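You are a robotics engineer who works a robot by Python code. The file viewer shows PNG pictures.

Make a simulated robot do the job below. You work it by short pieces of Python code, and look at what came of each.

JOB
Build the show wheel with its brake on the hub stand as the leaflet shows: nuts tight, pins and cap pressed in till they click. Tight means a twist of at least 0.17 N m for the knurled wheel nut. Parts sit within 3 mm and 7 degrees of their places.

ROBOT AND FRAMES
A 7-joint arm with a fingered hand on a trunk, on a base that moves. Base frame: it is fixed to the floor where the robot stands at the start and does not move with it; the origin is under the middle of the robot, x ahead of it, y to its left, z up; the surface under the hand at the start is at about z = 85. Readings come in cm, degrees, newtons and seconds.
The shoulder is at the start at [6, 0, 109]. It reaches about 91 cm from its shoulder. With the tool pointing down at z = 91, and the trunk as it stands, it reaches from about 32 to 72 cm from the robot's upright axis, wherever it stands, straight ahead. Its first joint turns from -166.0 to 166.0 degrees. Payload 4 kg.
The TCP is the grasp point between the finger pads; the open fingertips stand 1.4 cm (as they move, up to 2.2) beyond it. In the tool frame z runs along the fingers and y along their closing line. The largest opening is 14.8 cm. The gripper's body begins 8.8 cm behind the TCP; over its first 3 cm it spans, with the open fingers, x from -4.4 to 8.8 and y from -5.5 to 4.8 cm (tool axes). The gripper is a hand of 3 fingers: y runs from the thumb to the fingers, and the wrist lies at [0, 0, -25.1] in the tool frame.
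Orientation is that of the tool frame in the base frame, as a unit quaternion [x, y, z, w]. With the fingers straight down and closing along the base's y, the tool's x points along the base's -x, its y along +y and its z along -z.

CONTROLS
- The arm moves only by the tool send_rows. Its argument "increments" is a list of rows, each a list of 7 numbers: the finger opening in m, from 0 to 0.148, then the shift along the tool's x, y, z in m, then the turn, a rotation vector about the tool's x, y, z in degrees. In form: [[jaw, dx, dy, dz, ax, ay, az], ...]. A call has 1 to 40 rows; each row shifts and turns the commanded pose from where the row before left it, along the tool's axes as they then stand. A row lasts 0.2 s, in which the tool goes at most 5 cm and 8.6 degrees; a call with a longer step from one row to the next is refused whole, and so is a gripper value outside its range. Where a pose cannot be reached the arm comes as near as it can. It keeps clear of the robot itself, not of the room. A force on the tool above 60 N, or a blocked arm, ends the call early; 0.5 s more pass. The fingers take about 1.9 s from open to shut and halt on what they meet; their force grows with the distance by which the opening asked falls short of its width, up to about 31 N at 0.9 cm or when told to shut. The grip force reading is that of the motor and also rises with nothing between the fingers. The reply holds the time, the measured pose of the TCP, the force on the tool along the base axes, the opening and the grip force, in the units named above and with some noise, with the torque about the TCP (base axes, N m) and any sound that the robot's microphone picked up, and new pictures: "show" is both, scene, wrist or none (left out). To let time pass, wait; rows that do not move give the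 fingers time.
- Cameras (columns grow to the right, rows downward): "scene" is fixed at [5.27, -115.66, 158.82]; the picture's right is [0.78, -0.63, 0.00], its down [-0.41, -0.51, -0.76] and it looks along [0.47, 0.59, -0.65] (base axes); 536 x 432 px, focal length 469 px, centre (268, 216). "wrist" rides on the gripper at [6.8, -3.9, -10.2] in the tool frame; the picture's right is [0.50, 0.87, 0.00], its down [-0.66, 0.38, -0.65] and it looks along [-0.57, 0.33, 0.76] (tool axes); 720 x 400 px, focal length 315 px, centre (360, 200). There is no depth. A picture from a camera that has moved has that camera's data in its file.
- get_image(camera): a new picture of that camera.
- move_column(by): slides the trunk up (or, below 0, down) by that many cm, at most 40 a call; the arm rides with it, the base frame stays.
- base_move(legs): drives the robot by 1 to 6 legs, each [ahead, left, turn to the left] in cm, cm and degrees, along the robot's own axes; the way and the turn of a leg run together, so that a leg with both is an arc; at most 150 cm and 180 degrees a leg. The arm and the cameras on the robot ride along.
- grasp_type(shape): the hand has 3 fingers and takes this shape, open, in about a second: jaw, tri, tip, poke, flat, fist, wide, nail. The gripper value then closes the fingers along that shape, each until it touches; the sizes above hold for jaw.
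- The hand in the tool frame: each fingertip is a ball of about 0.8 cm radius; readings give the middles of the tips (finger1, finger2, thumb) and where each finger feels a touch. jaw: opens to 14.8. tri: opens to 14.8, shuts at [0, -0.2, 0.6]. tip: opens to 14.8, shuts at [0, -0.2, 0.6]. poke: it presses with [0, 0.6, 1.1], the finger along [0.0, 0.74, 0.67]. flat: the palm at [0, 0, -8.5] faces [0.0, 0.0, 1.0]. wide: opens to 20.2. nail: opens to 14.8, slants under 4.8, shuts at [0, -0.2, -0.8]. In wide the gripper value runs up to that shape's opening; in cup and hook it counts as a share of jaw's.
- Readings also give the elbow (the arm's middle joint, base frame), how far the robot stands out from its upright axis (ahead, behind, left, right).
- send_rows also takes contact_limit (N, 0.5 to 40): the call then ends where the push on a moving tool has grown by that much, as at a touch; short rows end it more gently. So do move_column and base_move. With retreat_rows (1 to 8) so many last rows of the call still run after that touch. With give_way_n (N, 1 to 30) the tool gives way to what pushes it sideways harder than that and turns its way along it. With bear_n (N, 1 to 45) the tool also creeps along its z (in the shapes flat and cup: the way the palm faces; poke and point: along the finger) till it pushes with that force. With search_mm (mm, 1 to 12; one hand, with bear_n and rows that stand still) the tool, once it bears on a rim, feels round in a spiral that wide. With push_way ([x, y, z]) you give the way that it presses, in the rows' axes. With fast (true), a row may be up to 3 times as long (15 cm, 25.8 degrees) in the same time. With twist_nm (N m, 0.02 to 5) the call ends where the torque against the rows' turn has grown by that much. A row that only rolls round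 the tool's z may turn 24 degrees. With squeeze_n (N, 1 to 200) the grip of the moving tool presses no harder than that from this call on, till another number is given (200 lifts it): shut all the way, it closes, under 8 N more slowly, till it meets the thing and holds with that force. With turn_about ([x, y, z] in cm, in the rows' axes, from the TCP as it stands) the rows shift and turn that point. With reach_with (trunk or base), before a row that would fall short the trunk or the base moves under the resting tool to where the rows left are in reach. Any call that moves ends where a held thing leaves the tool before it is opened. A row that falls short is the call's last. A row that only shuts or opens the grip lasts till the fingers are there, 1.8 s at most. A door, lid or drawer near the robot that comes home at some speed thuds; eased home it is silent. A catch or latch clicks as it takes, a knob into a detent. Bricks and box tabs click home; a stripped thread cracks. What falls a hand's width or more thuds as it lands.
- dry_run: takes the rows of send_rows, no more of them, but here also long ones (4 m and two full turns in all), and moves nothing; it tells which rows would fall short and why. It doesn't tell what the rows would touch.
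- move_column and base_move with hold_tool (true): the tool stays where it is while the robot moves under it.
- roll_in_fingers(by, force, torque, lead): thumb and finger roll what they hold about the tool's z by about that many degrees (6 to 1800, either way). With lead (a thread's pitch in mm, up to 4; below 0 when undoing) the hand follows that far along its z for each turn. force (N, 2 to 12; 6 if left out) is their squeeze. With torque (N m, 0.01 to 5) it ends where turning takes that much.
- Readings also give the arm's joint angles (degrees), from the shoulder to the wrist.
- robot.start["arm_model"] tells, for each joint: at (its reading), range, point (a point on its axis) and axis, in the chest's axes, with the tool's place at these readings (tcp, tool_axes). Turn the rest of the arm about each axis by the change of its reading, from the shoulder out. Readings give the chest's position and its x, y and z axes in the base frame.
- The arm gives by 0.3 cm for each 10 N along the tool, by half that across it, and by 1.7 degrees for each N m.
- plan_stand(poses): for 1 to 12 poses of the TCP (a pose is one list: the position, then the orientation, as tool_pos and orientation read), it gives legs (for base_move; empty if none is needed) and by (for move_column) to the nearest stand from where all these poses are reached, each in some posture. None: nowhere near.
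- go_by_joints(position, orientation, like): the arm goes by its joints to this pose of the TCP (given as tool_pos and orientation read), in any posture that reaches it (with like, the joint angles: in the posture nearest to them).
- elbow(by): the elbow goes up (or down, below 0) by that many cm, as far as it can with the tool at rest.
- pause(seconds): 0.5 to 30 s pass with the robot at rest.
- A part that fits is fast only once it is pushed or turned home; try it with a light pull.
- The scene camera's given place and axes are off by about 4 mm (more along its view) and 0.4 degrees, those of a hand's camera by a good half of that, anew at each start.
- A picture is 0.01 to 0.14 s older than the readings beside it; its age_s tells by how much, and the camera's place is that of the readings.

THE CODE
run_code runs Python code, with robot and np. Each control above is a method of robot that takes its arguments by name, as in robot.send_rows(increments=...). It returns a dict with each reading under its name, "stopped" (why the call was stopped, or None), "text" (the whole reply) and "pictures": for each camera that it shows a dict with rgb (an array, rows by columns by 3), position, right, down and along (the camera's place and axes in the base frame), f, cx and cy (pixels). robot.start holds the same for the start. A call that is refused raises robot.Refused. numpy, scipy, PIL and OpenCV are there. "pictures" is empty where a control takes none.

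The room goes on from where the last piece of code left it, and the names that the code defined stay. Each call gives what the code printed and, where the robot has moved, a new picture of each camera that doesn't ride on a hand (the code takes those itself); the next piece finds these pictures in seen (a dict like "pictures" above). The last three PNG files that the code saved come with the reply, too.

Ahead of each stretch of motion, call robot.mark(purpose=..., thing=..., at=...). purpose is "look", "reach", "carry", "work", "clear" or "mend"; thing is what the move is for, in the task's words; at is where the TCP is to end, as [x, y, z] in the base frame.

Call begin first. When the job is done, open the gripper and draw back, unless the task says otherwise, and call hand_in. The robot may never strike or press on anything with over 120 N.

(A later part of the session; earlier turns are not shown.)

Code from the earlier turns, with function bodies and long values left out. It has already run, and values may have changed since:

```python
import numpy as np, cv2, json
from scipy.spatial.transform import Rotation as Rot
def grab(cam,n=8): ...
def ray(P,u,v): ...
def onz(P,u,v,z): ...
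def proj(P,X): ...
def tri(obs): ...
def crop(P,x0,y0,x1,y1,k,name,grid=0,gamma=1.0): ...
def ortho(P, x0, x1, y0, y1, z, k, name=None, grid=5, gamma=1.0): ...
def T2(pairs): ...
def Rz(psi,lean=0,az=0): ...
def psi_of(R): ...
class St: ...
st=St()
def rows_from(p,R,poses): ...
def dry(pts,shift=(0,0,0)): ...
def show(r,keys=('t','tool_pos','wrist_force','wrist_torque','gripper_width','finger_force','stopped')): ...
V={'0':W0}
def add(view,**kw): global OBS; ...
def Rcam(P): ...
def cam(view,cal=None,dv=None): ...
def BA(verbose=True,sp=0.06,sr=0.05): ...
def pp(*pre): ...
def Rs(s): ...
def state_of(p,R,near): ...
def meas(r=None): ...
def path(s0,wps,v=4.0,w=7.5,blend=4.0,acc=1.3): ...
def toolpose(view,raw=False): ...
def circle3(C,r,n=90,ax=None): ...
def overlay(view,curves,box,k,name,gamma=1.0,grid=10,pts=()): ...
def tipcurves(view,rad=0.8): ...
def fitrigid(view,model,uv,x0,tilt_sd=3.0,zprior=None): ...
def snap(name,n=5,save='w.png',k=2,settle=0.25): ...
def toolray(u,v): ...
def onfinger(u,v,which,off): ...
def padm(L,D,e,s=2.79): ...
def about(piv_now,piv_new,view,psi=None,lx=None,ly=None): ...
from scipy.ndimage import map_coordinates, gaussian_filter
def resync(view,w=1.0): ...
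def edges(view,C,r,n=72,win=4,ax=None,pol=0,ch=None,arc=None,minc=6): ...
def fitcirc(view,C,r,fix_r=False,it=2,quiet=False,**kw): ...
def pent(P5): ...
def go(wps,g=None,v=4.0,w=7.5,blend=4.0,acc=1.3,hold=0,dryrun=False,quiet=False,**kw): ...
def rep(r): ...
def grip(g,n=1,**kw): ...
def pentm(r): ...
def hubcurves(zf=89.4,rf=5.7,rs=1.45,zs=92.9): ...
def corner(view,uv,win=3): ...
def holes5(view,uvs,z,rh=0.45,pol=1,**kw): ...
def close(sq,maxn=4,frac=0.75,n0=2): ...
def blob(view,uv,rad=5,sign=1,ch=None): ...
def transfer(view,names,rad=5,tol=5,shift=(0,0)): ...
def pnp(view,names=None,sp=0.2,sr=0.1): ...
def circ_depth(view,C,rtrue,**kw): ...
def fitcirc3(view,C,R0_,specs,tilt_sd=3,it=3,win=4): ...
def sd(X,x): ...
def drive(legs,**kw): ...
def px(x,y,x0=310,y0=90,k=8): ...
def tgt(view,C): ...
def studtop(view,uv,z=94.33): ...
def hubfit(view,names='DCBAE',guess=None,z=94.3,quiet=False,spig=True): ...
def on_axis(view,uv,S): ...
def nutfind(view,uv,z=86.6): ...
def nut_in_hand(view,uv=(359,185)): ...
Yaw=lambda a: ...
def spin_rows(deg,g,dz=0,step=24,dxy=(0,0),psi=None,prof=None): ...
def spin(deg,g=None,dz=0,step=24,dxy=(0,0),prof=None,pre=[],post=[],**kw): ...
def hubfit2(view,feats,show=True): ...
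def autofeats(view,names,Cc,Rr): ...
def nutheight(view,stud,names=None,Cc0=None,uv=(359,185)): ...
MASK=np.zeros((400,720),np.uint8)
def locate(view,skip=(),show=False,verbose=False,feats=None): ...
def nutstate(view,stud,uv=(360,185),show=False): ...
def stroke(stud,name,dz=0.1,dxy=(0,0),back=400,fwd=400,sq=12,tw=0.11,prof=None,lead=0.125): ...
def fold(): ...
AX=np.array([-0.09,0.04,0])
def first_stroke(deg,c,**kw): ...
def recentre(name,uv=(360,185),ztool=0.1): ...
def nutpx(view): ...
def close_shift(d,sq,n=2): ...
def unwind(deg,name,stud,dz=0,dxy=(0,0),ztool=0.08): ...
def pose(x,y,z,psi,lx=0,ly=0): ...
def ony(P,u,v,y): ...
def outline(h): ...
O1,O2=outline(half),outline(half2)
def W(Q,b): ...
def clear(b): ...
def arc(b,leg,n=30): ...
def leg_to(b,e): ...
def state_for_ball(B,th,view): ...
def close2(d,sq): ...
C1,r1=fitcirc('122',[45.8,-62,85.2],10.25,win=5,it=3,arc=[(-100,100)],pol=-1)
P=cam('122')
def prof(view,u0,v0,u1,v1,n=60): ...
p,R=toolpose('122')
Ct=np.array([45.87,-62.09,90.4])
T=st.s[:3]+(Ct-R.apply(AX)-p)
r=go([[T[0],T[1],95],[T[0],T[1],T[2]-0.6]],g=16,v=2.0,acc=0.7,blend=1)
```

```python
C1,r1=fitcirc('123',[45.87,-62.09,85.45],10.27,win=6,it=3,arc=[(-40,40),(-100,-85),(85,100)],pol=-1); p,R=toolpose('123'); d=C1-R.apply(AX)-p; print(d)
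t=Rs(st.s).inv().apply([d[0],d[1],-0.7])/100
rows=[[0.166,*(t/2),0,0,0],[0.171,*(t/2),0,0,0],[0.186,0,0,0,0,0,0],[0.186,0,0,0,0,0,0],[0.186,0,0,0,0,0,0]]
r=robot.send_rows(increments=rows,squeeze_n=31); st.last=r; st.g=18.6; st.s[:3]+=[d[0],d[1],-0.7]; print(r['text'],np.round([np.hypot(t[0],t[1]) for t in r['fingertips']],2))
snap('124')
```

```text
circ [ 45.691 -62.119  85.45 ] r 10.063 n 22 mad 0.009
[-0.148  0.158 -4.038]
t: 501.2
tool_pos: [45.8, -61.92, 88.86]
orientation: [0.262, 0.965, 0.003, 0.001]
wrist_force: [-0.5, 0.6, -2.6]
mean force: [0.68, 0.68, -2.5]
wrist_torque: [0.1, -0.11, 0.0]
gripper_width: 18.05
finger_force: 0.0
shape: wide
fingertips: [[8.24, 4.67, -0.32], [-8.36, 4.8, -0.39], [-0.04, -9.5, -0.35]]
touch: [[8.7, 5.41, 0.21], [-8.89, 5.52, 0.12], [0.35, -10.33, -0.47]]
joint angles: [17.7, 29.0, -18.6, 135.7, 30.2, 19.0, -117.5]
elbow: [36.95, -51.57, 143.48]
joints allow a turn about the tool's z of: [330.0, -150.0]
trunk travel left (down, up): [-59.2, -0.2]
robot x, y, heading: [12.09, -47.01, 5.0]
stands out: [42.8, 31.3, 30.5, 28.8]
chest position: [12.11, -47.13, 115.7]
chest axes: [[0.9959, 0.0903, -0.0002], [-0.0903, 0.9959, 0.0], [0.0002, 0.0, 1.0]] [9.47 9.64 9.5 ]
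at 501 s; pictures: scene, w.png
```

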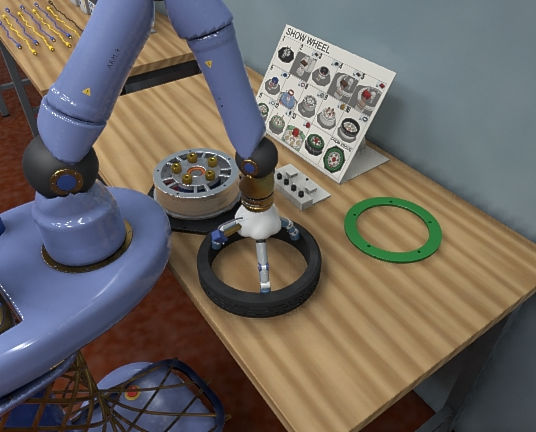

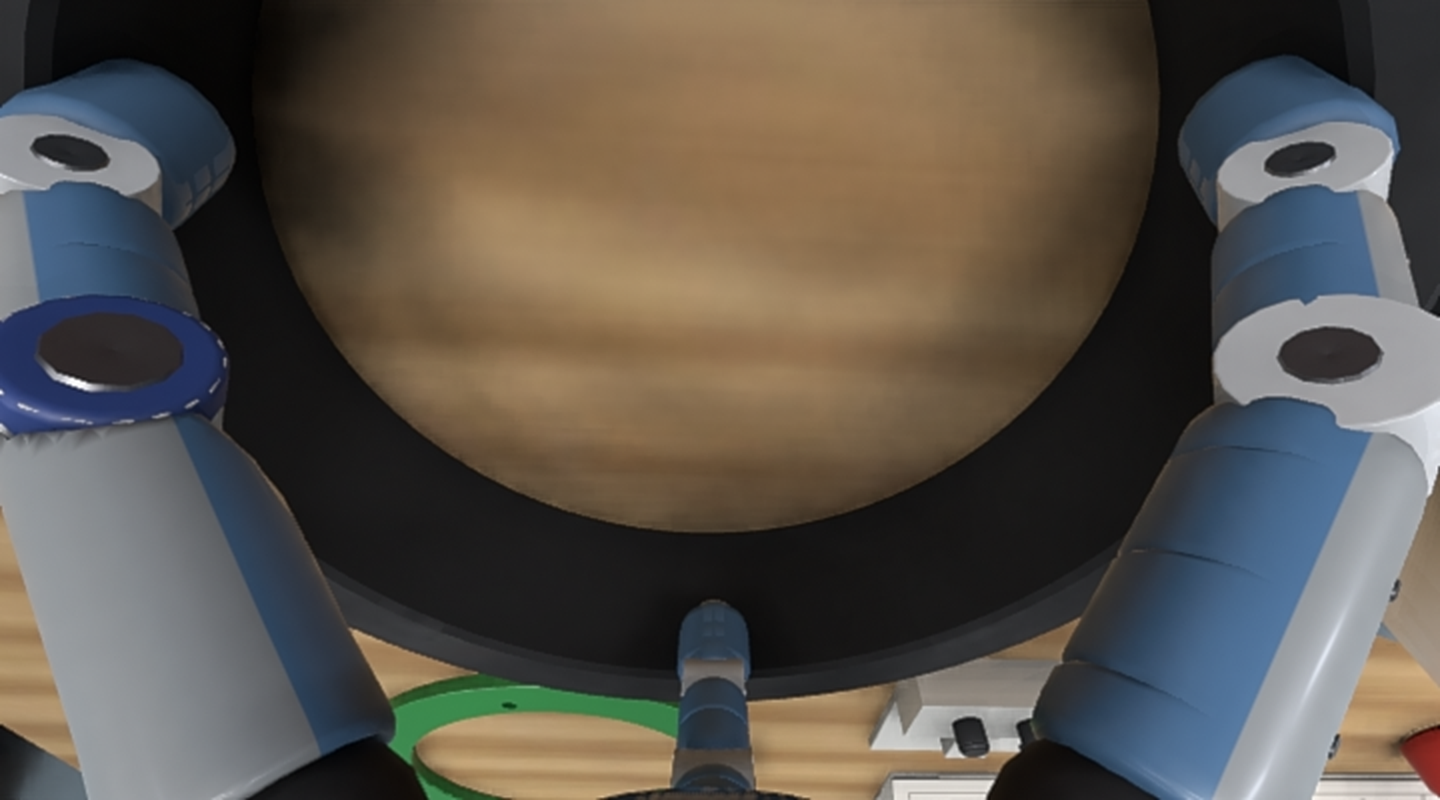

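```python
robot.mark(purpose='carry',thing='tyre',at=[49,-33.4,94])
rows=[[0.198,0,0,0,0,0,0]]+[[0.198,0,0,-z/100,0,0,0] for z in (0.3,0.5,0.5,0.2,0,0)]
r=robot.send_rows(increments=rows); st.last=r; st.g=19.8; st.s[2]+=1.5; print(r['text'],np.round([np.hypot(t[0],t[1]) for t in r['fingertips']],2))
snap('125'); V['S15']=grab('scene',6); crop(V['S15'],185,180,335,330,6,'d.png',grid=10,gamma=0.6)
```

```text
t: 507.9
tool_pos: [45.58, -61.92, 90.36]
orientation: [0.26, 0.965, 0.003, 0.0]
wrist_force: [-0.1, 0.4, -5.5]
mean force: [0.14, 0.18, -4.74]
wrist_torque: [0.01, -0.02, -0.03]
gripper_width: 17.09
finger_force: 0.0
shape: wide
fingertips: [[7.95, 4.64, 0.17], [-8.33, 4.61, -0.02], [0.02, -9.57, -0.59]]
touch: [[8.51, 5.41, 0.6], [-8.9, 5.4, 0.4], [0.28, -10.39, -0.99]]
joint angles: [14.7, 26.4, -21.7, 136.0, 27.4, 21.6, -114.7]
elbow: [35.67, -50.92, 144.29]
joints allow a turn about the tool's z of: [330.0, -150.0]
trunk travel left (down, up): [-59.2, -0.2]
robot x, y, heading: [12.09, -47.01, 5.0]
stands out: [42.7, 31.3, 30.5, 28.8]
chest position: [12.11, -47.14, 115.7]
chest axes: [[0.9959, 0.0904, -0.0002], [-0.0904, 0.9959, 0.0001], [0.0002, -0.0001, 1.0]] [9.21 9.52 9.57]
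at 509 s; pictures: scene, w.png, d.png
```

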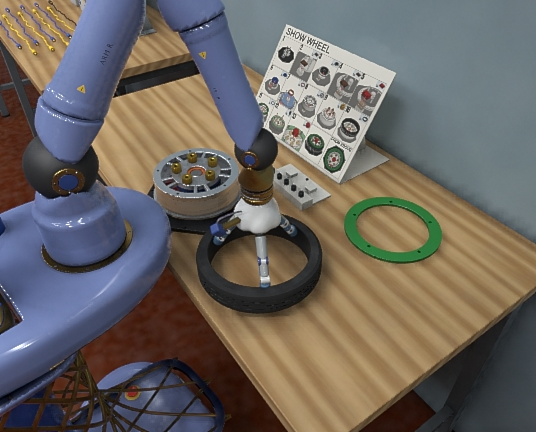

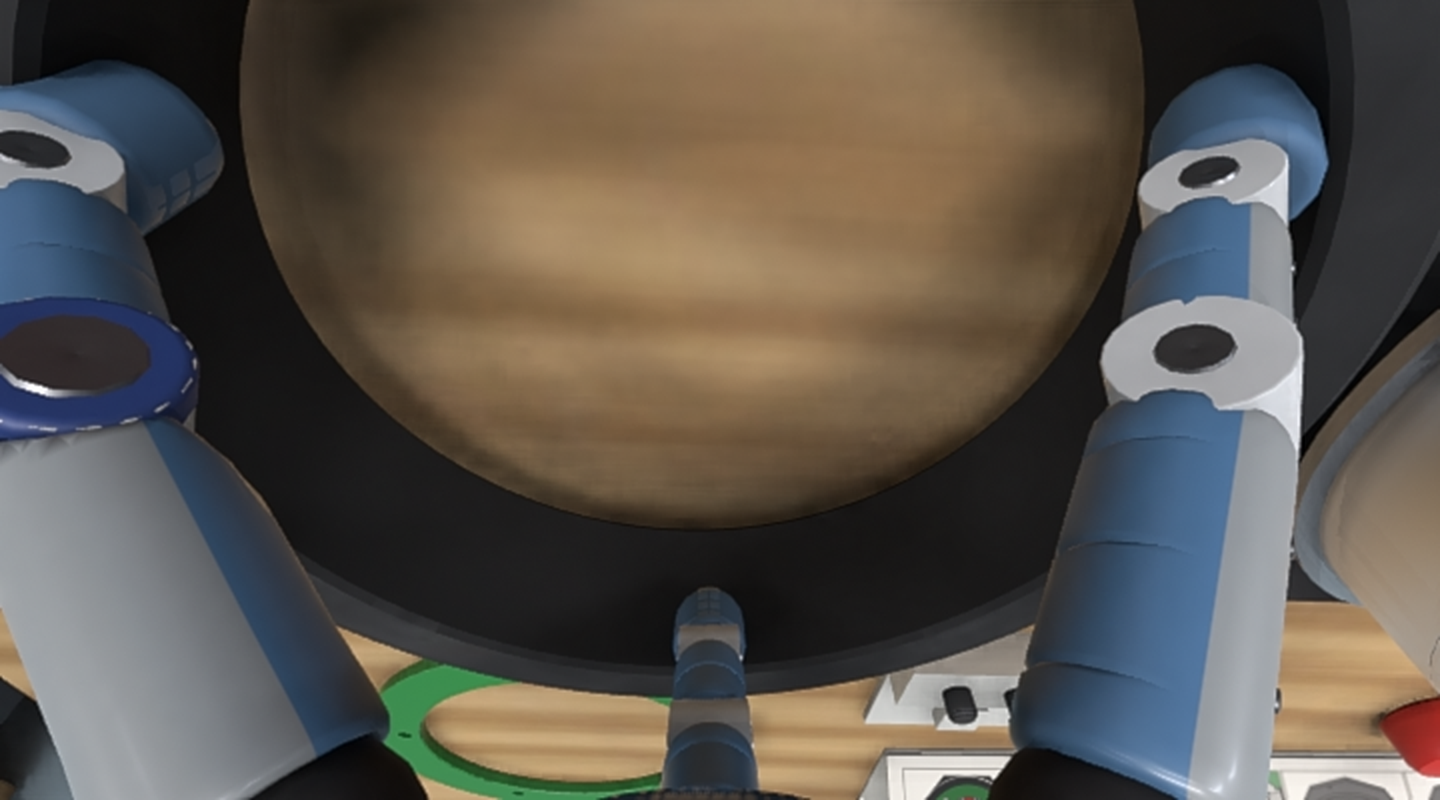

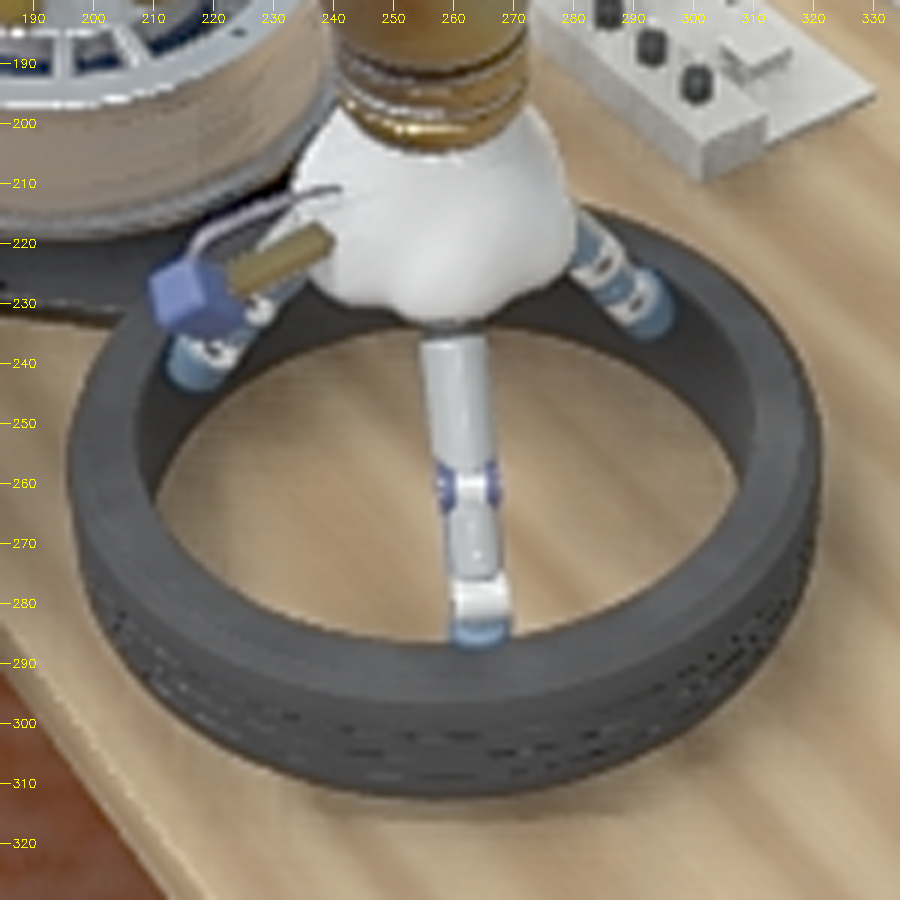

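```python
def tyrefit(view,C0,R0_=None,show=True,psi=None):
    R0_=R0_ or Rot.identity(); a=(st.s[3] if psi is None else psi)+30
    C,Rr=fitcirc3(view,np.array(C0,float),R0_,[(10.27,0,dict(arc=[(a-105,a+105)],pol=-1))],tilt_sd=5,it=2,win=8)
    C,Rr=fitcirc3(view,C,Rr,[(10.27,0,dict(arc=[(a-105,a+105)],pol=-1)),(12.2,4.95,dict(arc=[(a-35,a-4),(a+4,a+35)],minc=8))][:1],tilt_sd=5,it=2,win=3)
    p,R=toolpose(view); print('normal',Rr.apply([0,0,1]),'in tool',R.inv().apply(C-p),R.inv().apply(Rr.apply([0,0,1])))
    if show:
        t=np.linspace(0,2*np.pi,120); cc=lambda r,dz:C+Rr.apply(np.stack([r*np.cos(t),r*np.sin(t),dz+0*t],1))
        P=cam(view); cur=[c[((c-P['position'])@P['along'])>3] for c in (cc(10.27,0),cc(10.27,4.7),cc(10.52,4.95))]
        overlay(view,cur,(0,0,720,400),2,'c.png',grid=0,gamma=0.6)
    return C,Rr
tyrefit('122',[45.87,-62.09,85.45],show=False); tyrefit('124',[45.87,-62.09,85.45],show=False); Ct,Rt=tyrefit('125',[45.8,-62.1,86.5])
```

```text
circ3 [ 45.906 -62.086  85.401   0.011   0.117] mad 0.004782196964805863 [42]
circ3 [ 45.908 -62.087  85.401   0.008   0.01 ] mad 0.0048554520881145535 [42]
normal [ 0.002 -0.     1.   ] in tool [ 0.117 -0.114 13.757] [-0.003  0.007 -1.   ]
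circ3 [ 45.895 -62.223  85.177  -0.114   0.589] mad 0.006694453662239752 [42]
circ3 [ 45.889 -62.229  85.176   0.03   -0.029] mad 0.00541172343271068 [42]
normal [0.01  0.001 1.   ] in tool [-0.203 -0.007  3.607] [-0.009  0.013 -1.   ]
circ3 [ 45.828 -62.328  86.687  -1.455   1.246] mad 0.004227113626615875 [41]
circ3 [ 45.824 -62.319  86.688  -0.057  -0.013] mad 0.004674146723591122 [41]
normal [0.022 0.026 0.999] in tool [-0.282 -0.136  3.689] [-0.005  0.039 -0.999]
at 509 s; pictures: c.png
```

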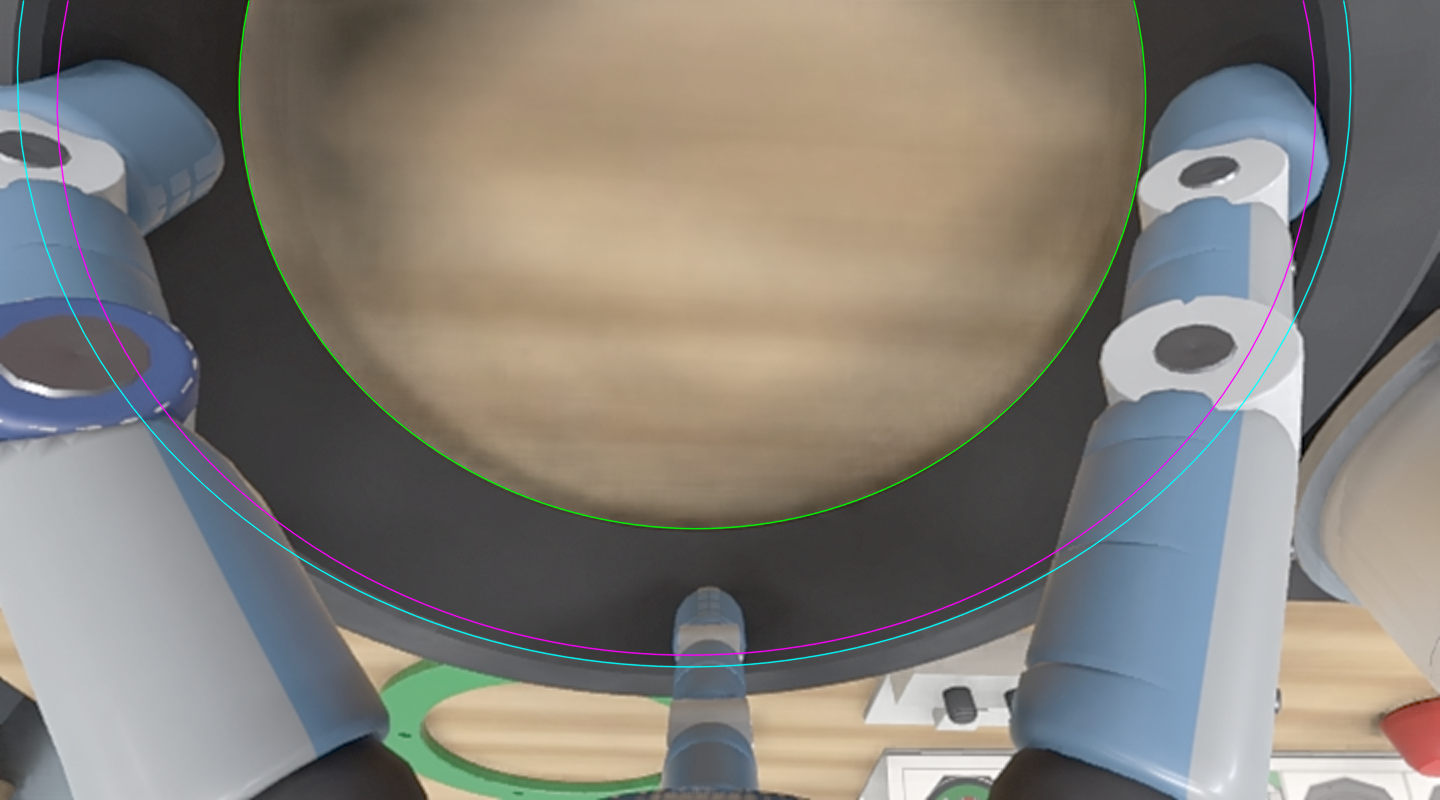

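```python
wp=[[46.6,-61.8,97,-30,1.25,1.5],[49.5,-58,101.6],[53,-47,101.6],[49.1,-33.4,101.6],[49.1,-33.3,99.8]]
S,seg=path(st.s,wp,2.6,5,[2,5,5,1.2],0.7); Ow=W(O2,np.array([12.1,-47.1,5.0]))
print(len(S),'platform',min(np.linalg.norm(Ow-s[:2],axis=1).min() for s in S)-12.8)
print([ (round(float(np.linalg.norm(s[:2]-[49,-33.4])-12.8),1),round(float(s[2]-3.95),1)) for s in S])
r=go(wp,v=2.6,w=5,blend=[2,5,5,1.2],acc=0.7); print(r['fingertips'])
snap('126')
```

```text
18 platform 4.168128995890683
[(15.8, 87.2), (15.8, 88.6), (15.7, 90.6), (15.3, 93.1), (14.0, 95.1), (12.2, 96.6), (10.0, 97.4), (7.6, 97.6), (5.2, 97.6), (2.8, 97.7), (0.3, 97.6), (-2.2, 97.6), (-4.8, 97.6), (-7.4, 97.6), (-10.0, 97.6), (-12.1, 97.6), (-12.7, 96.5), (-12.7, 95.8)]
t 515.3 cmd [ 49.1  -33.3   99.8  -30.     1.25   1.5 ] err [-0.03  0.01 -0.2  -0.27 -0.22  0.12] F [0.5, 0.0, -5.7] T [0.08, -0.02, 0.0] w 17.24 gf 0.1 q [-32.8, 12.0, -16.9, 130.8, 7.7, 36.4, -44.4] chest [12.11, -47.11, 115.71]
    {'touch': [[8.12, 5.24, 0.84], [-8.39, 5.39, 0.61], [0.41, -11.04, -1.25]]}
[[7.71, 4.4, 0.39], [-7.83, 4.54, 0.31], [-0.04, -10.3, -1.04]]
at 516 s; pictures: scene, w.png
```

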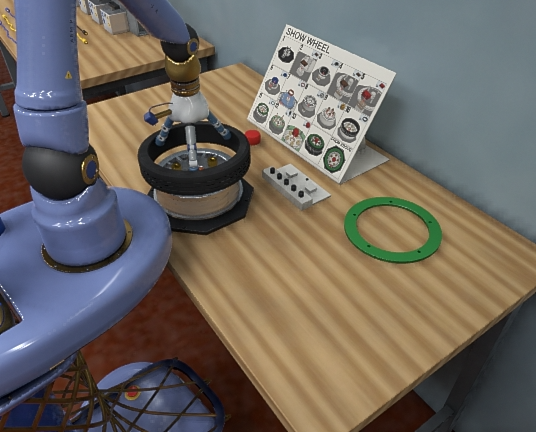

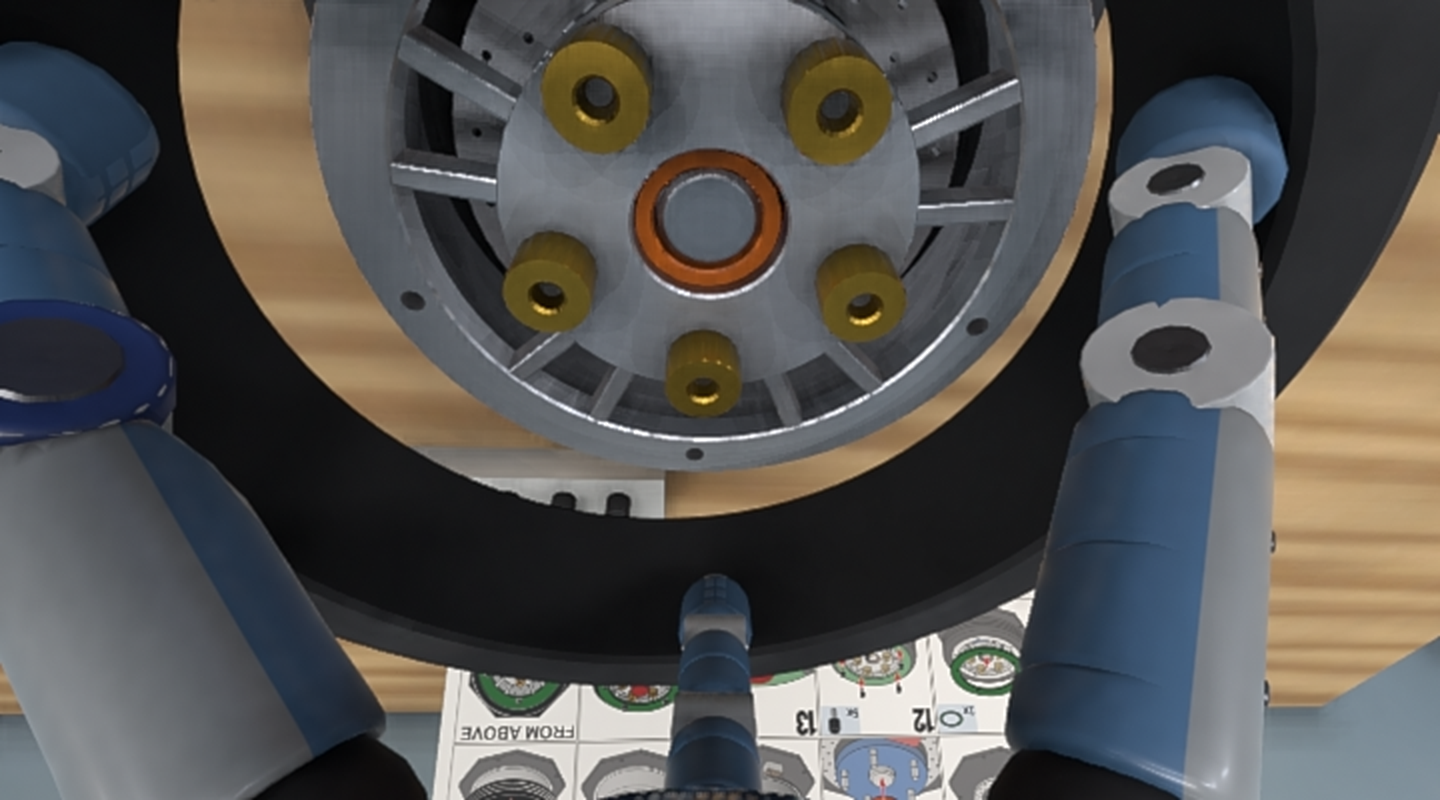

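```python
def rimfit(view,psi=None):
    a=(st.s[3] if psi is None else psi)+30
    P=cam(view); feats={}
    old=MASK.copy(); MASK[:]=0
    try: Cc,Rr=locate(view,feats=['hD','hC','hE','hA','hB','nA','nB','nC','nD','nE'])
    finally: MASK[:]=old
    return Cc+Rr.apply([0,0,-1.0]),Rr
Cr,Rrim=rimfit('126'); print(Cr, fitcirc('126',Cr,10.12,win=3,arc=[(-100,-30),(15,100)]))
p,R=toolpose('126'); Ct,Rt=tyrefit('126',p+R.apply([-0.3,-0.85,3.8]),Rot.from_rotvec([-2,1.2,0],degrees=True),show=False); Ct,Rt=tyrefit('126',Ct,Rt)
snap('127',save=None); tyrefit('127',Ct,Rt,show=False)
```

```text
hub [ 49.056 -33.438  94.383  -3.934  -0.022  -0.103] sd [0.018 0.01  0.03 ] {'hD': 0.4, 'hC': 1.0, 'hE': 0.6, 'nA': 0.5, 'nB': 0.7, 'nC': 0.9, 'nD': 0.8, 'nE': 0.6}
circ [ 49.075 -33.421  93.383] r 10.149 n 30 mad 0.009
[ 49.057 -33.438  93.383] (array([ 49.075, -33.421,  93.383]), np.float64(10.148527126225314))
circ3 [ 48.781 -34.332  95.893  -0.301  -0.159] mad 0.004807597664319374 [42]
circ3 [ 48.783 -34.33   95.893  -0.01    0.014] mad 0.004671460495444535 [41]
normal [0.018 0.04  0.999] in tool [-0.231 -0.994  3.672] [ 0.002  0.077 -0.997]
circ3 [ 48.784 -34.33   95.893  -0.001   0.001] mad 0.0050870988646885 [42]
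circ3 [ 48.784 -34.33   95.893  -0.      0.001] mad 0.0047469496322278815 [41]
normal [0.018 0.04  0.999] in tool [-0.231 -0.994  3.672] [ 0.002  0.077 -0.997]
circ3 [ 48.785 -34.336  95.893   0.141  -0.087] mad 0.005661020635602476 [42]
circ3 [ 48.785 -34.336  95.893   0.001   0.002] mad 0.005817725777777838 [41]
normal [0.017 0.038 0.999] in tool [-0.234 -1.     3.683] [ 0.001  0.074 -0.997]
at 518 s; pictures: c.png
```

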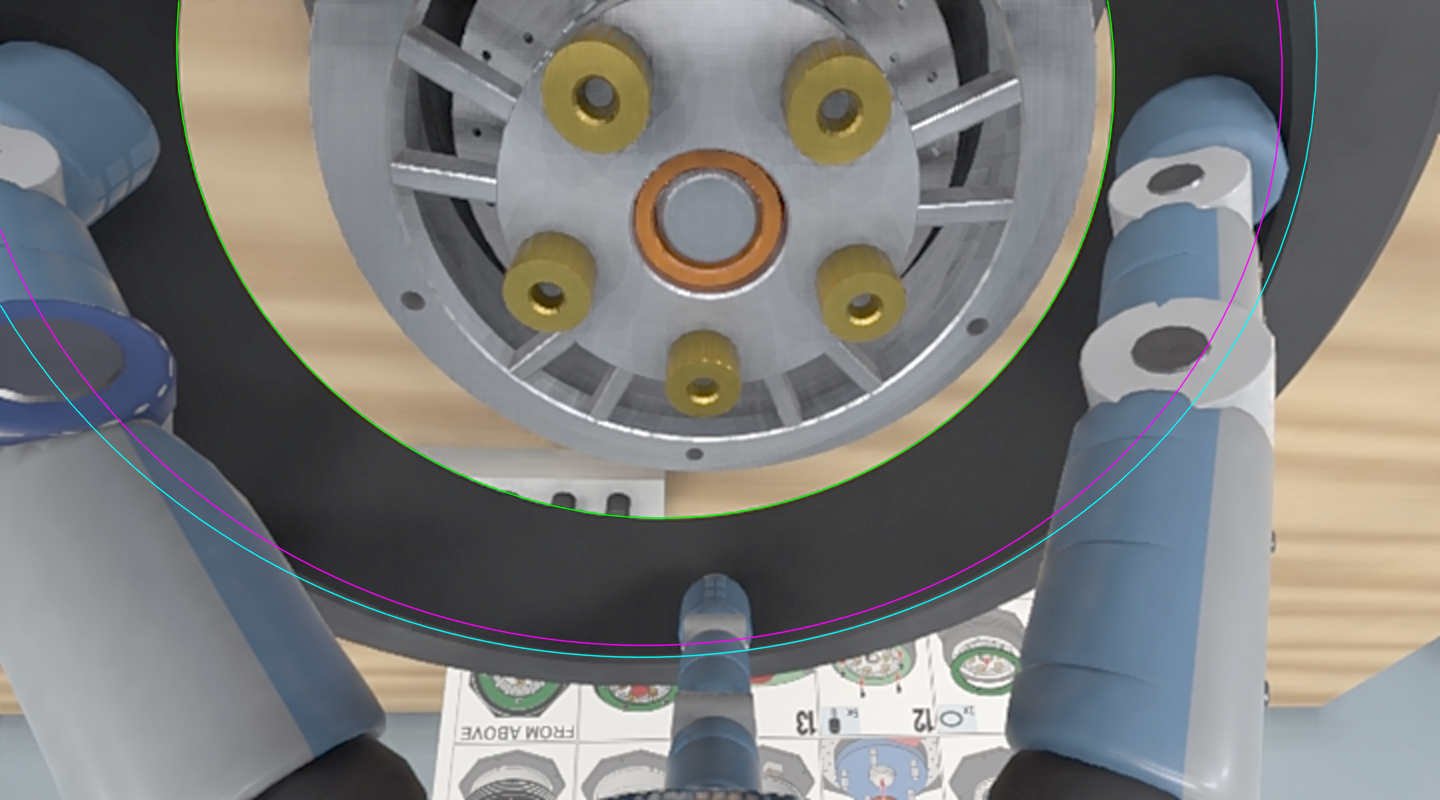

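```python
def level_to(view,Ct,Rt,Cnew,k=1.0):
    n=Rt.apply([0,0,1]); return about(Ct,Cnew,view,None,st.s[4]+k*np.degrees(n[0]),st.s[5]+k*np.degrees(n[1]))
s1=level_to('126',Ct,Rt,[Cr[0],Cr[1],95.0]); s2=level_to('126',Ct,Rt,[Cr[0],Cr[1],94.15]); print(s2)
r=go([s1,s2],v=0.7,w=1.5,acc=0.35,blend=0.4); print(r['fingertips'])
snap('128'); Cr,Rrim=rimfit('128'); p,R=toolpose('128'); Ct,Rt=tyrefit('128',p+R.apply([-0.23,-1,3.68])); print(Cr-Ct)
```

```text
[ 49.305 -32.559  98.093 -30.      2.306   3.811]
t 521.5 cmd [ 49.3  -32.56  98.09 -30.     2.31   3.81] err [ 0.04 -0.14 -0.2  -0.16  0.04  0.07] F [-0.5, -0.5, -4.9] T [0.09, -0.02, -0.02] w 17.24 gf 0.1 q [-30.5, 13.8, -15.1, 132.5, 12.5, 31.0, -49.2] chest [12.11, -47.11, 115.71]
    {'touch': [[8.06, 5.31, 0.78], [-8.4, 5.42, 0.6], [0.43, -11.0, -1.14]]}
[[7.71, 4.5, 0.45], [-7.83, 4.54, 0.31], [-0.04, -10.3, -1.04]]
hub [ 49.138 -33.479  94.359  -4.075  -0.031  -0.083] sd [0.017 0.01  0.026] {'hD': 0.6, 'hC': 1.1, 'hE': 0.7, 'nA': 0.5, 'nB': 0.7, 'nC': 0.9, 'nD': 0.8, 'nE': 0.7}
circ3 [ 49.19  -33.596  94.151   0.266  -0.291] mad 0.0040069095647652375 [42]
circ3 [ 49.195 -33.597  94.151   0.005   0.021] mad 0.0037840536811506453 [42]
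normal [-0.005 -0.005  1.   ] in tool [-0.247 -0.983  3.683] [ 0.     0.075 -0.997]
[-0.056  0.118 -0.792]
at 522 s; pictures: scene, w.png, c.png
```

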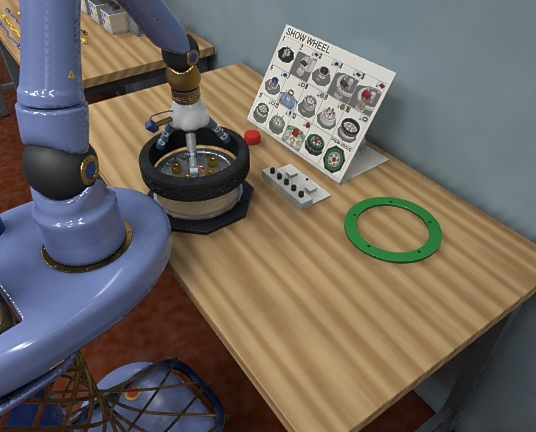

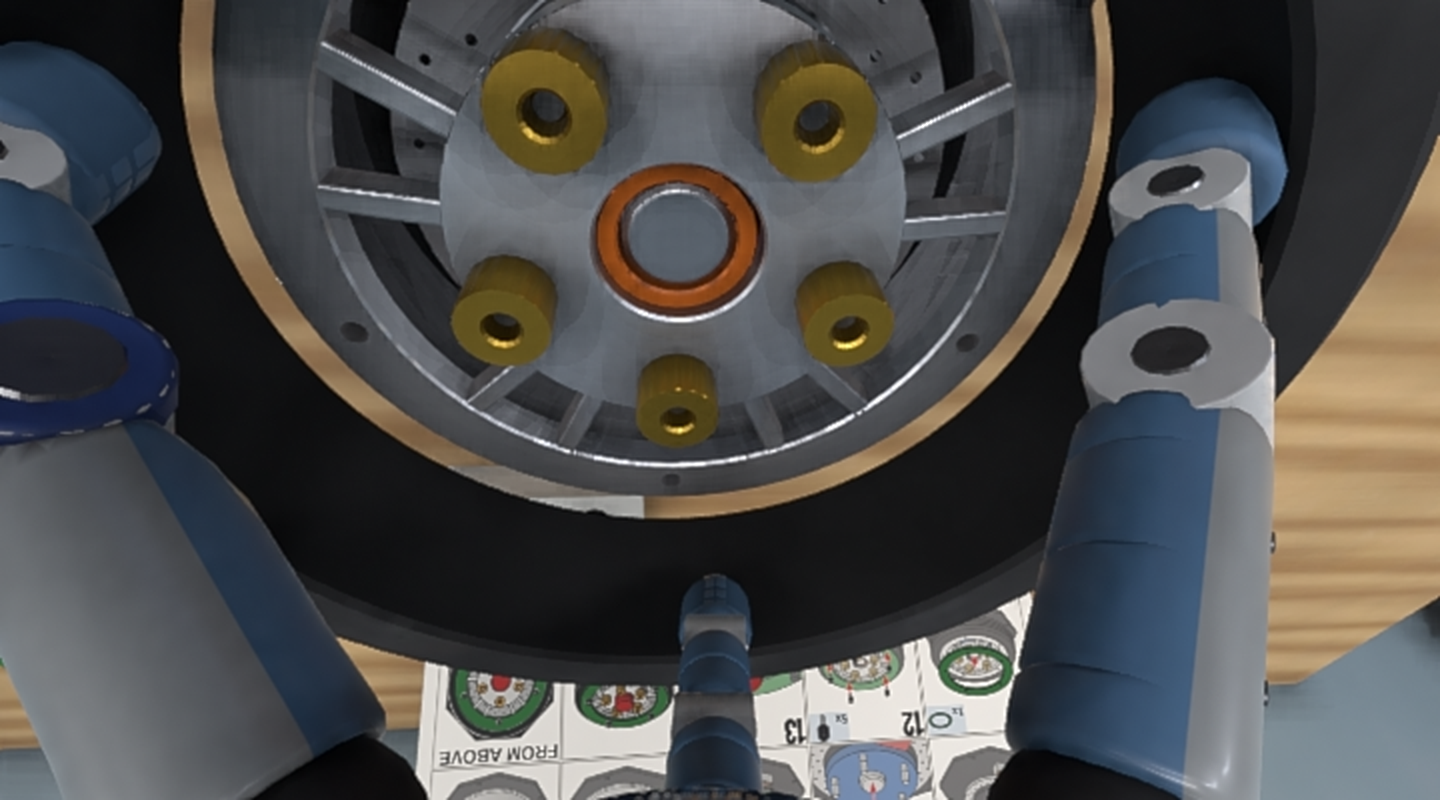

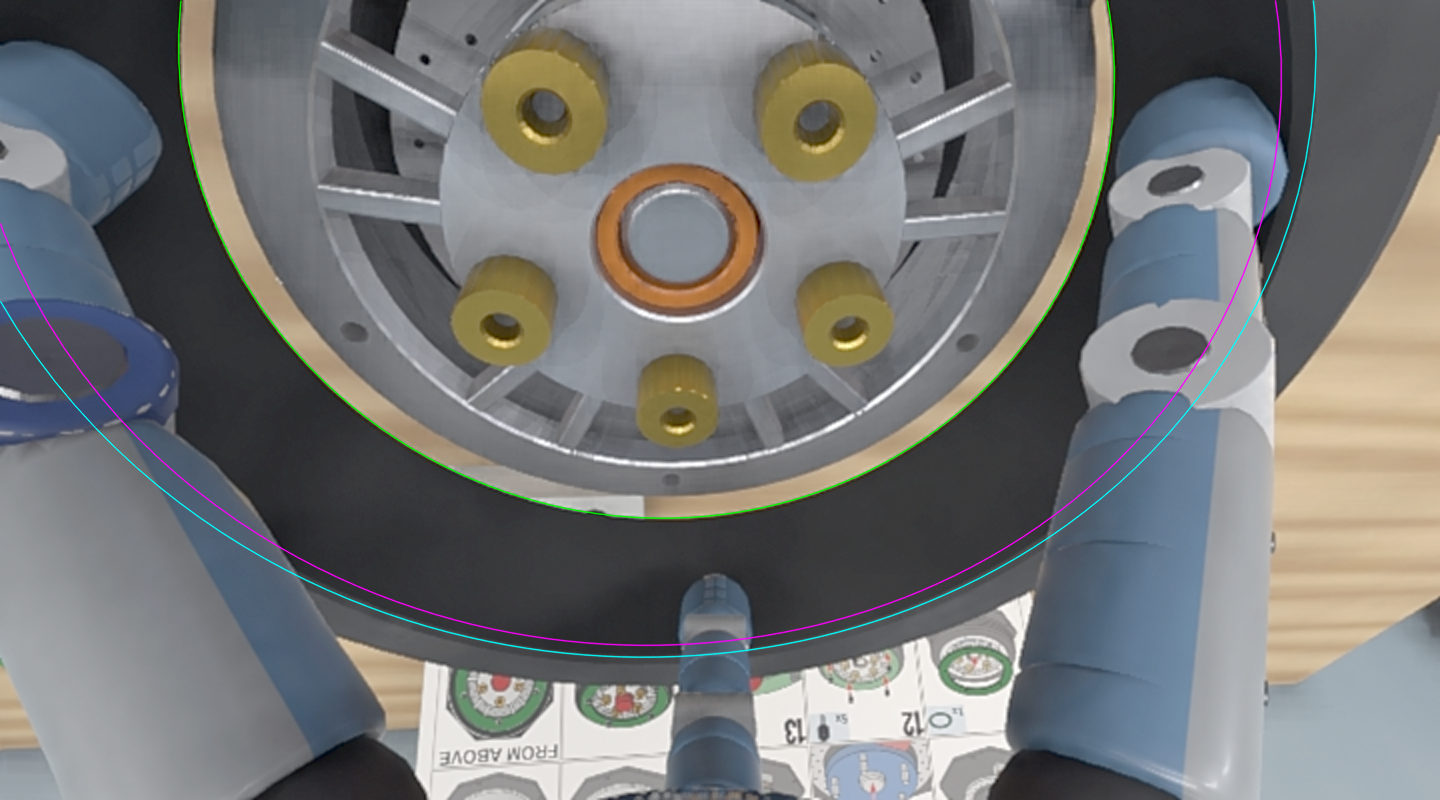

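```python
tips=p+R.apply(np.array(r['fingertips'])+[0,0,0.15]); print(tips)
d=Cr-Ct; x,y=st.s[0]+d[0],st.s[1]+d[1]; dz=tips[:,2].min()-0.8-Cr[2]-0.1; print(dz)
r=go([[x,y,st.s[2]-0.35,None,st.s[4]-0.2,st.s[5]-0.2],[x,y,st.s[2]-dz]],v=0.45,acc=0.25,blend=0.15,contact_limit=8); print(r['fingertips'])
snap('129')
```

```text
[[ 44.965 -25.071  97.657]
 [ 58.385 -32.906  97.822]
 [ 44.128 -41.82   97.953]]
3.398467284555062
t 526.3 cmd [ 49.25 -32.44  94.69 -30.     2.11   3.61] err [ 0.1  -0.1  -0.26 -0.27  0.05 -0.04] F [1.2, 2.3, -8.1] T [0.13, 0.16, 0.01] w 17.24 gf 0.1 q [-28.4, 19.4, -12.4, 133.1, 15.8, 25.4, -51.9] chest [12.11, -47.12, 115.71]
    {'touch': [[8.03, 5.18, 0.64], [-8.6, 5.03, 0.48], [0.02, -11.04, -1.37]]}
[[7.7, 4.57, 0.44], [-7.96, 4.6, 0.22], [-0.03, -10.53, -1.1]]
at 527 s; pictures: scene, w.png
```

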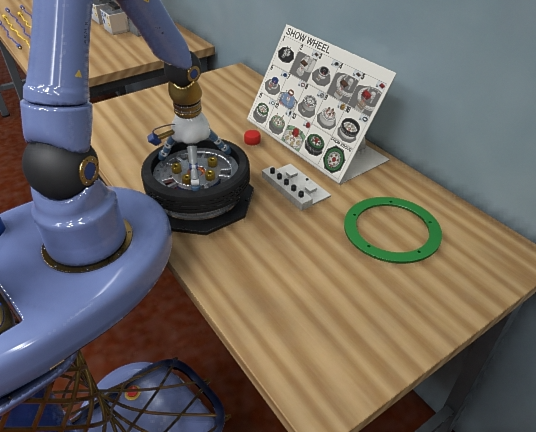

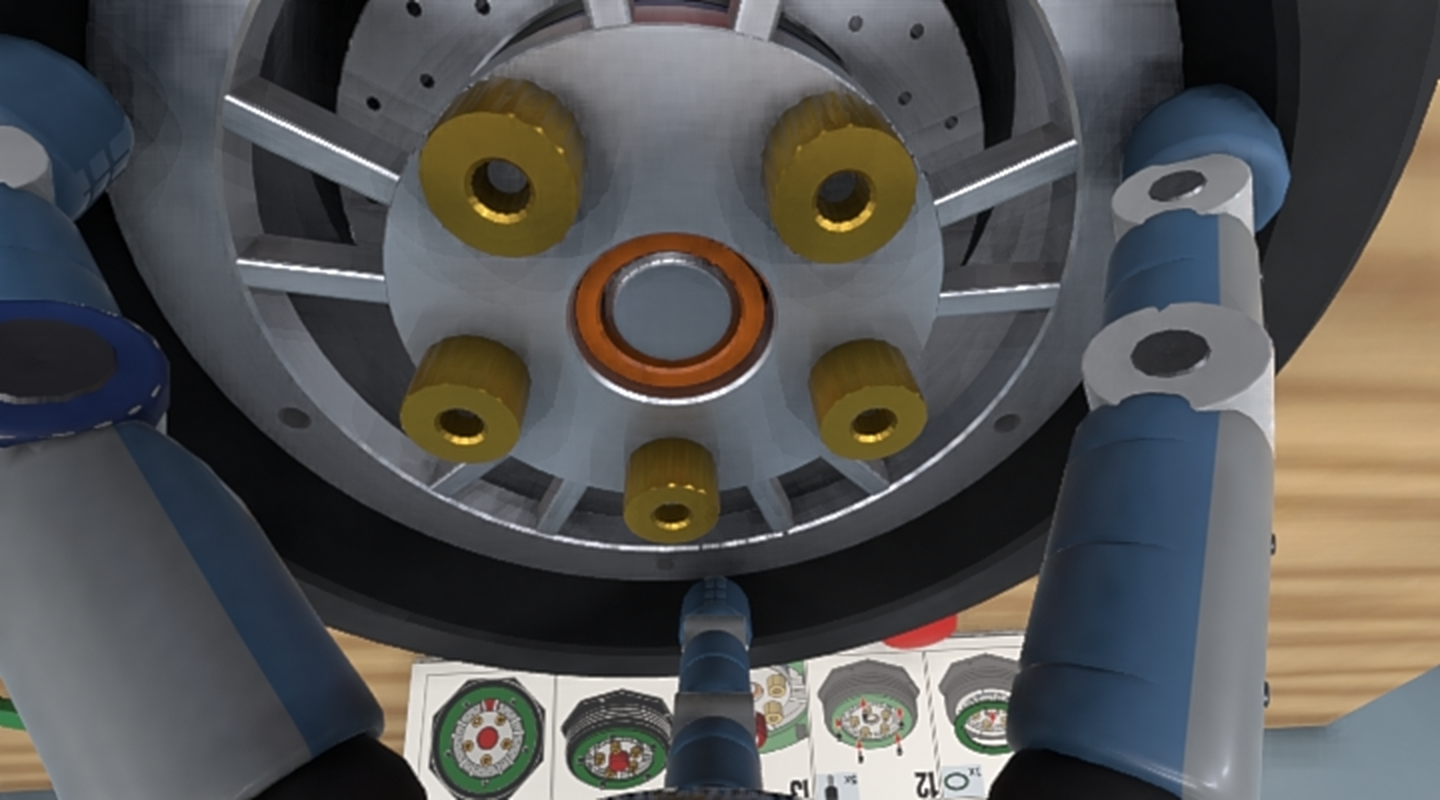

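```python
robot.mark(purpose='clear',thing='tyre',at=[49.1,-33.3,99])
s0=st.s.copy(); s1=s0.copy(); s1[:3]+=[-0.2,-0.75,0.65]; s1[4:]=0
gs=[18.7,18.0,17.6,17.2,16.8,16.3]; fr=[0.15,0.35,0.55,0.75,0.9,1.0]
rows=rows_from(s0[:3],Rs(s0),[((s0+(s1-s0)*f)[:3],Rs(s0+(s1-s0)*f),g) for g,f in zip(gs,fr)])
r=robot.send_rows(increments=rows); st.last=r; st.s=s1; st.g=16.3; print(r['text'])
snap('130'); V['S16']=grab('scene',6); crop(V['S16'],125,110,275,250,6,'d.png',grid=10,gamma=0.6)
```

```text
t: 528.5
tool_pos: [49.1, -33.26, 95.38]
orientation: [0.26, 0.965, 0.001, -0.003]
wrist_force: [-0.1, 0.1, 0.5]
wrist_torque: [-0.02, 0.02, -0.02]
gripper_width: 17.24
finger_force: 0.1
shape: wide
fingertips: [[8.33, 4.86, -0.26], [-8.33, 4.77, -0.32], [-0.01, -8.94, 0.15]]
joint angles: [-34.8, 19.5, -18.8, 130.9, 12.5, 31.4, -48.3]
elbow: [29.79, -38.12, 146.35]
joints allow a turn about the tool's z of: [270.0, -190.0]
trunk travel left (down, up): [-59.2, -0.2]
robot x, y, heading: [12.09, -47.01, 5.0]
stands out: [48.6, 31.3, 30.5, 28.8]
chest position: [12.09, -47.12, 115.7]
chest axes: [[0.9959, 0.0903, 0.0], [-0.0903, 0.9959, -0.0001], [0.0, 0.0001, 1.0]]
at 529 s; pictures: scene, w.png, d.png
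```

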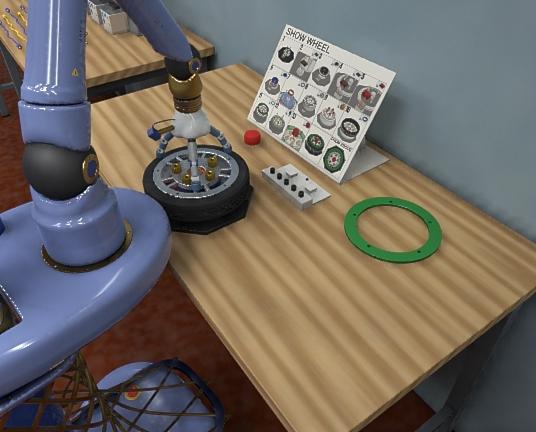

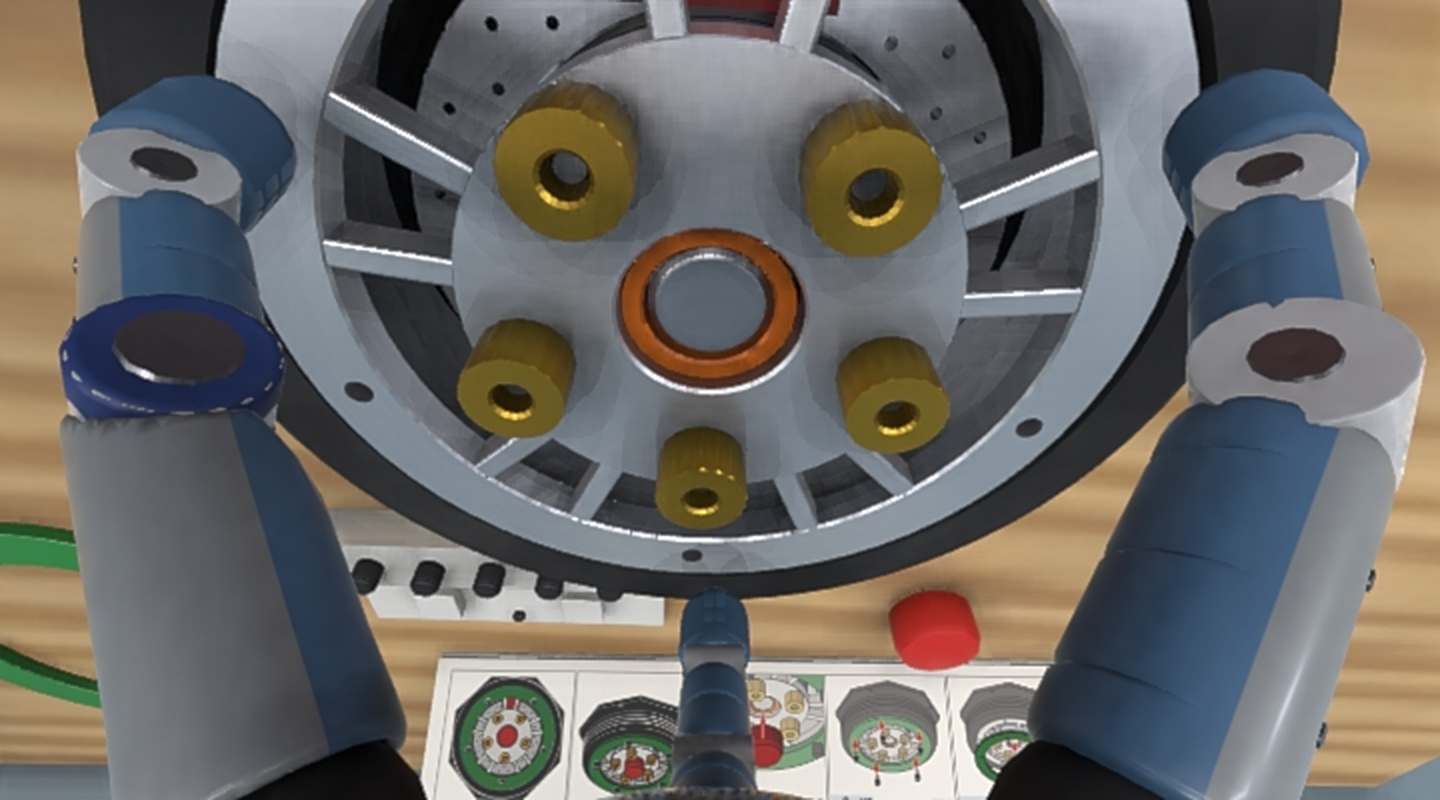

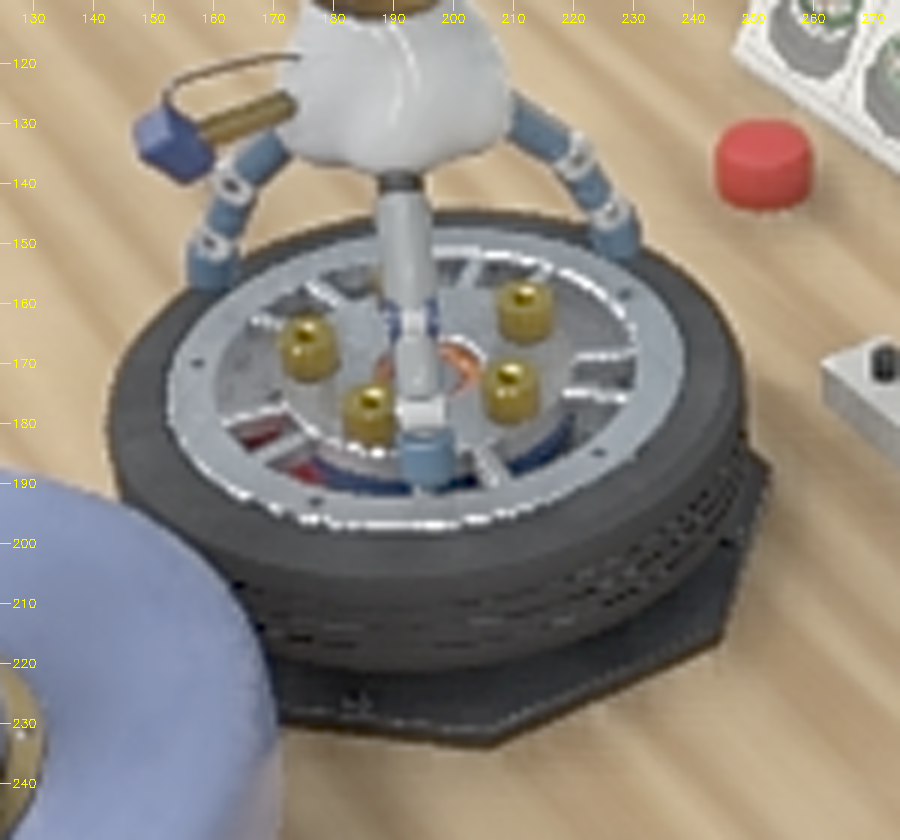

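```python
Cr,Rrim=rimfit('130'); P=cam('130')
for z in (93.0,93.2,93.4): print(round(z-Cr[2],2),[round(float(np.linalg.norm(onz(P,*uv,z)[:2]-Cr[:2])),2) for uv in [(40.5,10),(330,298.5),(669.5,10),(200,258),(520,253)]])
P=cam('122'); print('ref',[round(float(np.linalg.norm(onz(P,*uv,90.4)[:2]-[45.907,-62.087])),2) for uv in [(135.5,10),(358,230.5),(577.5,10)]])
# green ring from the picture taken when the hand passed over it
CG,rg=fitcirc('122',[77.7,-71.5,85.95],11.2,win=4,it=3,arc=[(-100,20),(60,100)]); print(CG,rg)
fold()
robot.mark(purpose='reach',thing='green ring',at=[77.7,-71.5,86.5])
r=go([[50,-35,99],[70,-60,98,-40,0,0],[77.6,-71.4,91.5,-45]],g=[15,12,12],v=4.5,w=8,blend=[2.5,8]); print(r['fingertips'],np.round([np.hypot(t[0],t[1]) for t in r['fingertips']],2))
snap('131')
```

```text
hub [ 49.09  -33.385  94.366  -4.022  -0.06   -0.126] sd [0.015 0.009 0.021] {'hD': 0.7, 'hC': 1.4, 'hE': 0.7, 'nA': 0.6, 'nB': 0.6, 'nC': 1.2, 'nD': 1.2, 'nE': 0.7}
-0.37 [12.38, 12.41, 12.56, 12.41, 12.5]
-0.17 [12.24, 12.08, 12.43, 12.13, 12.23]
0.03 [12.11, 11.76, 12.29, 11.86, 11.96]
ref [12.41, 12.19, 12.45]
circ [ 77.886 -71.149  85.95 ] r 11.045 n 32 mad 0.016
[ 77.886 -71.149  85.95 ] 11.044653023961539
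t 532.0 cmd [ 77.6 -71.4  91.5 -45.    0.    0. ] err [ 0.15  0.15  0.09  0.08  0.06 -0.15] F [0.3, 0.3, 0.0] T [0.0, -0.03, 0.0] w 11.87 gf 0.2 q [20.7, 70.9, -21.4, 39.8, 21.2, 71.8, -74.7] chest [12.1, -47.13, 115.72]
[[5.82, 3.4, 0.58], [-5.92, 3.42, 0.63], [-0.04, -6.79, 0.6]] [6.74 6.84 6.79]
at 532 s; pictures: scene, w.png
```

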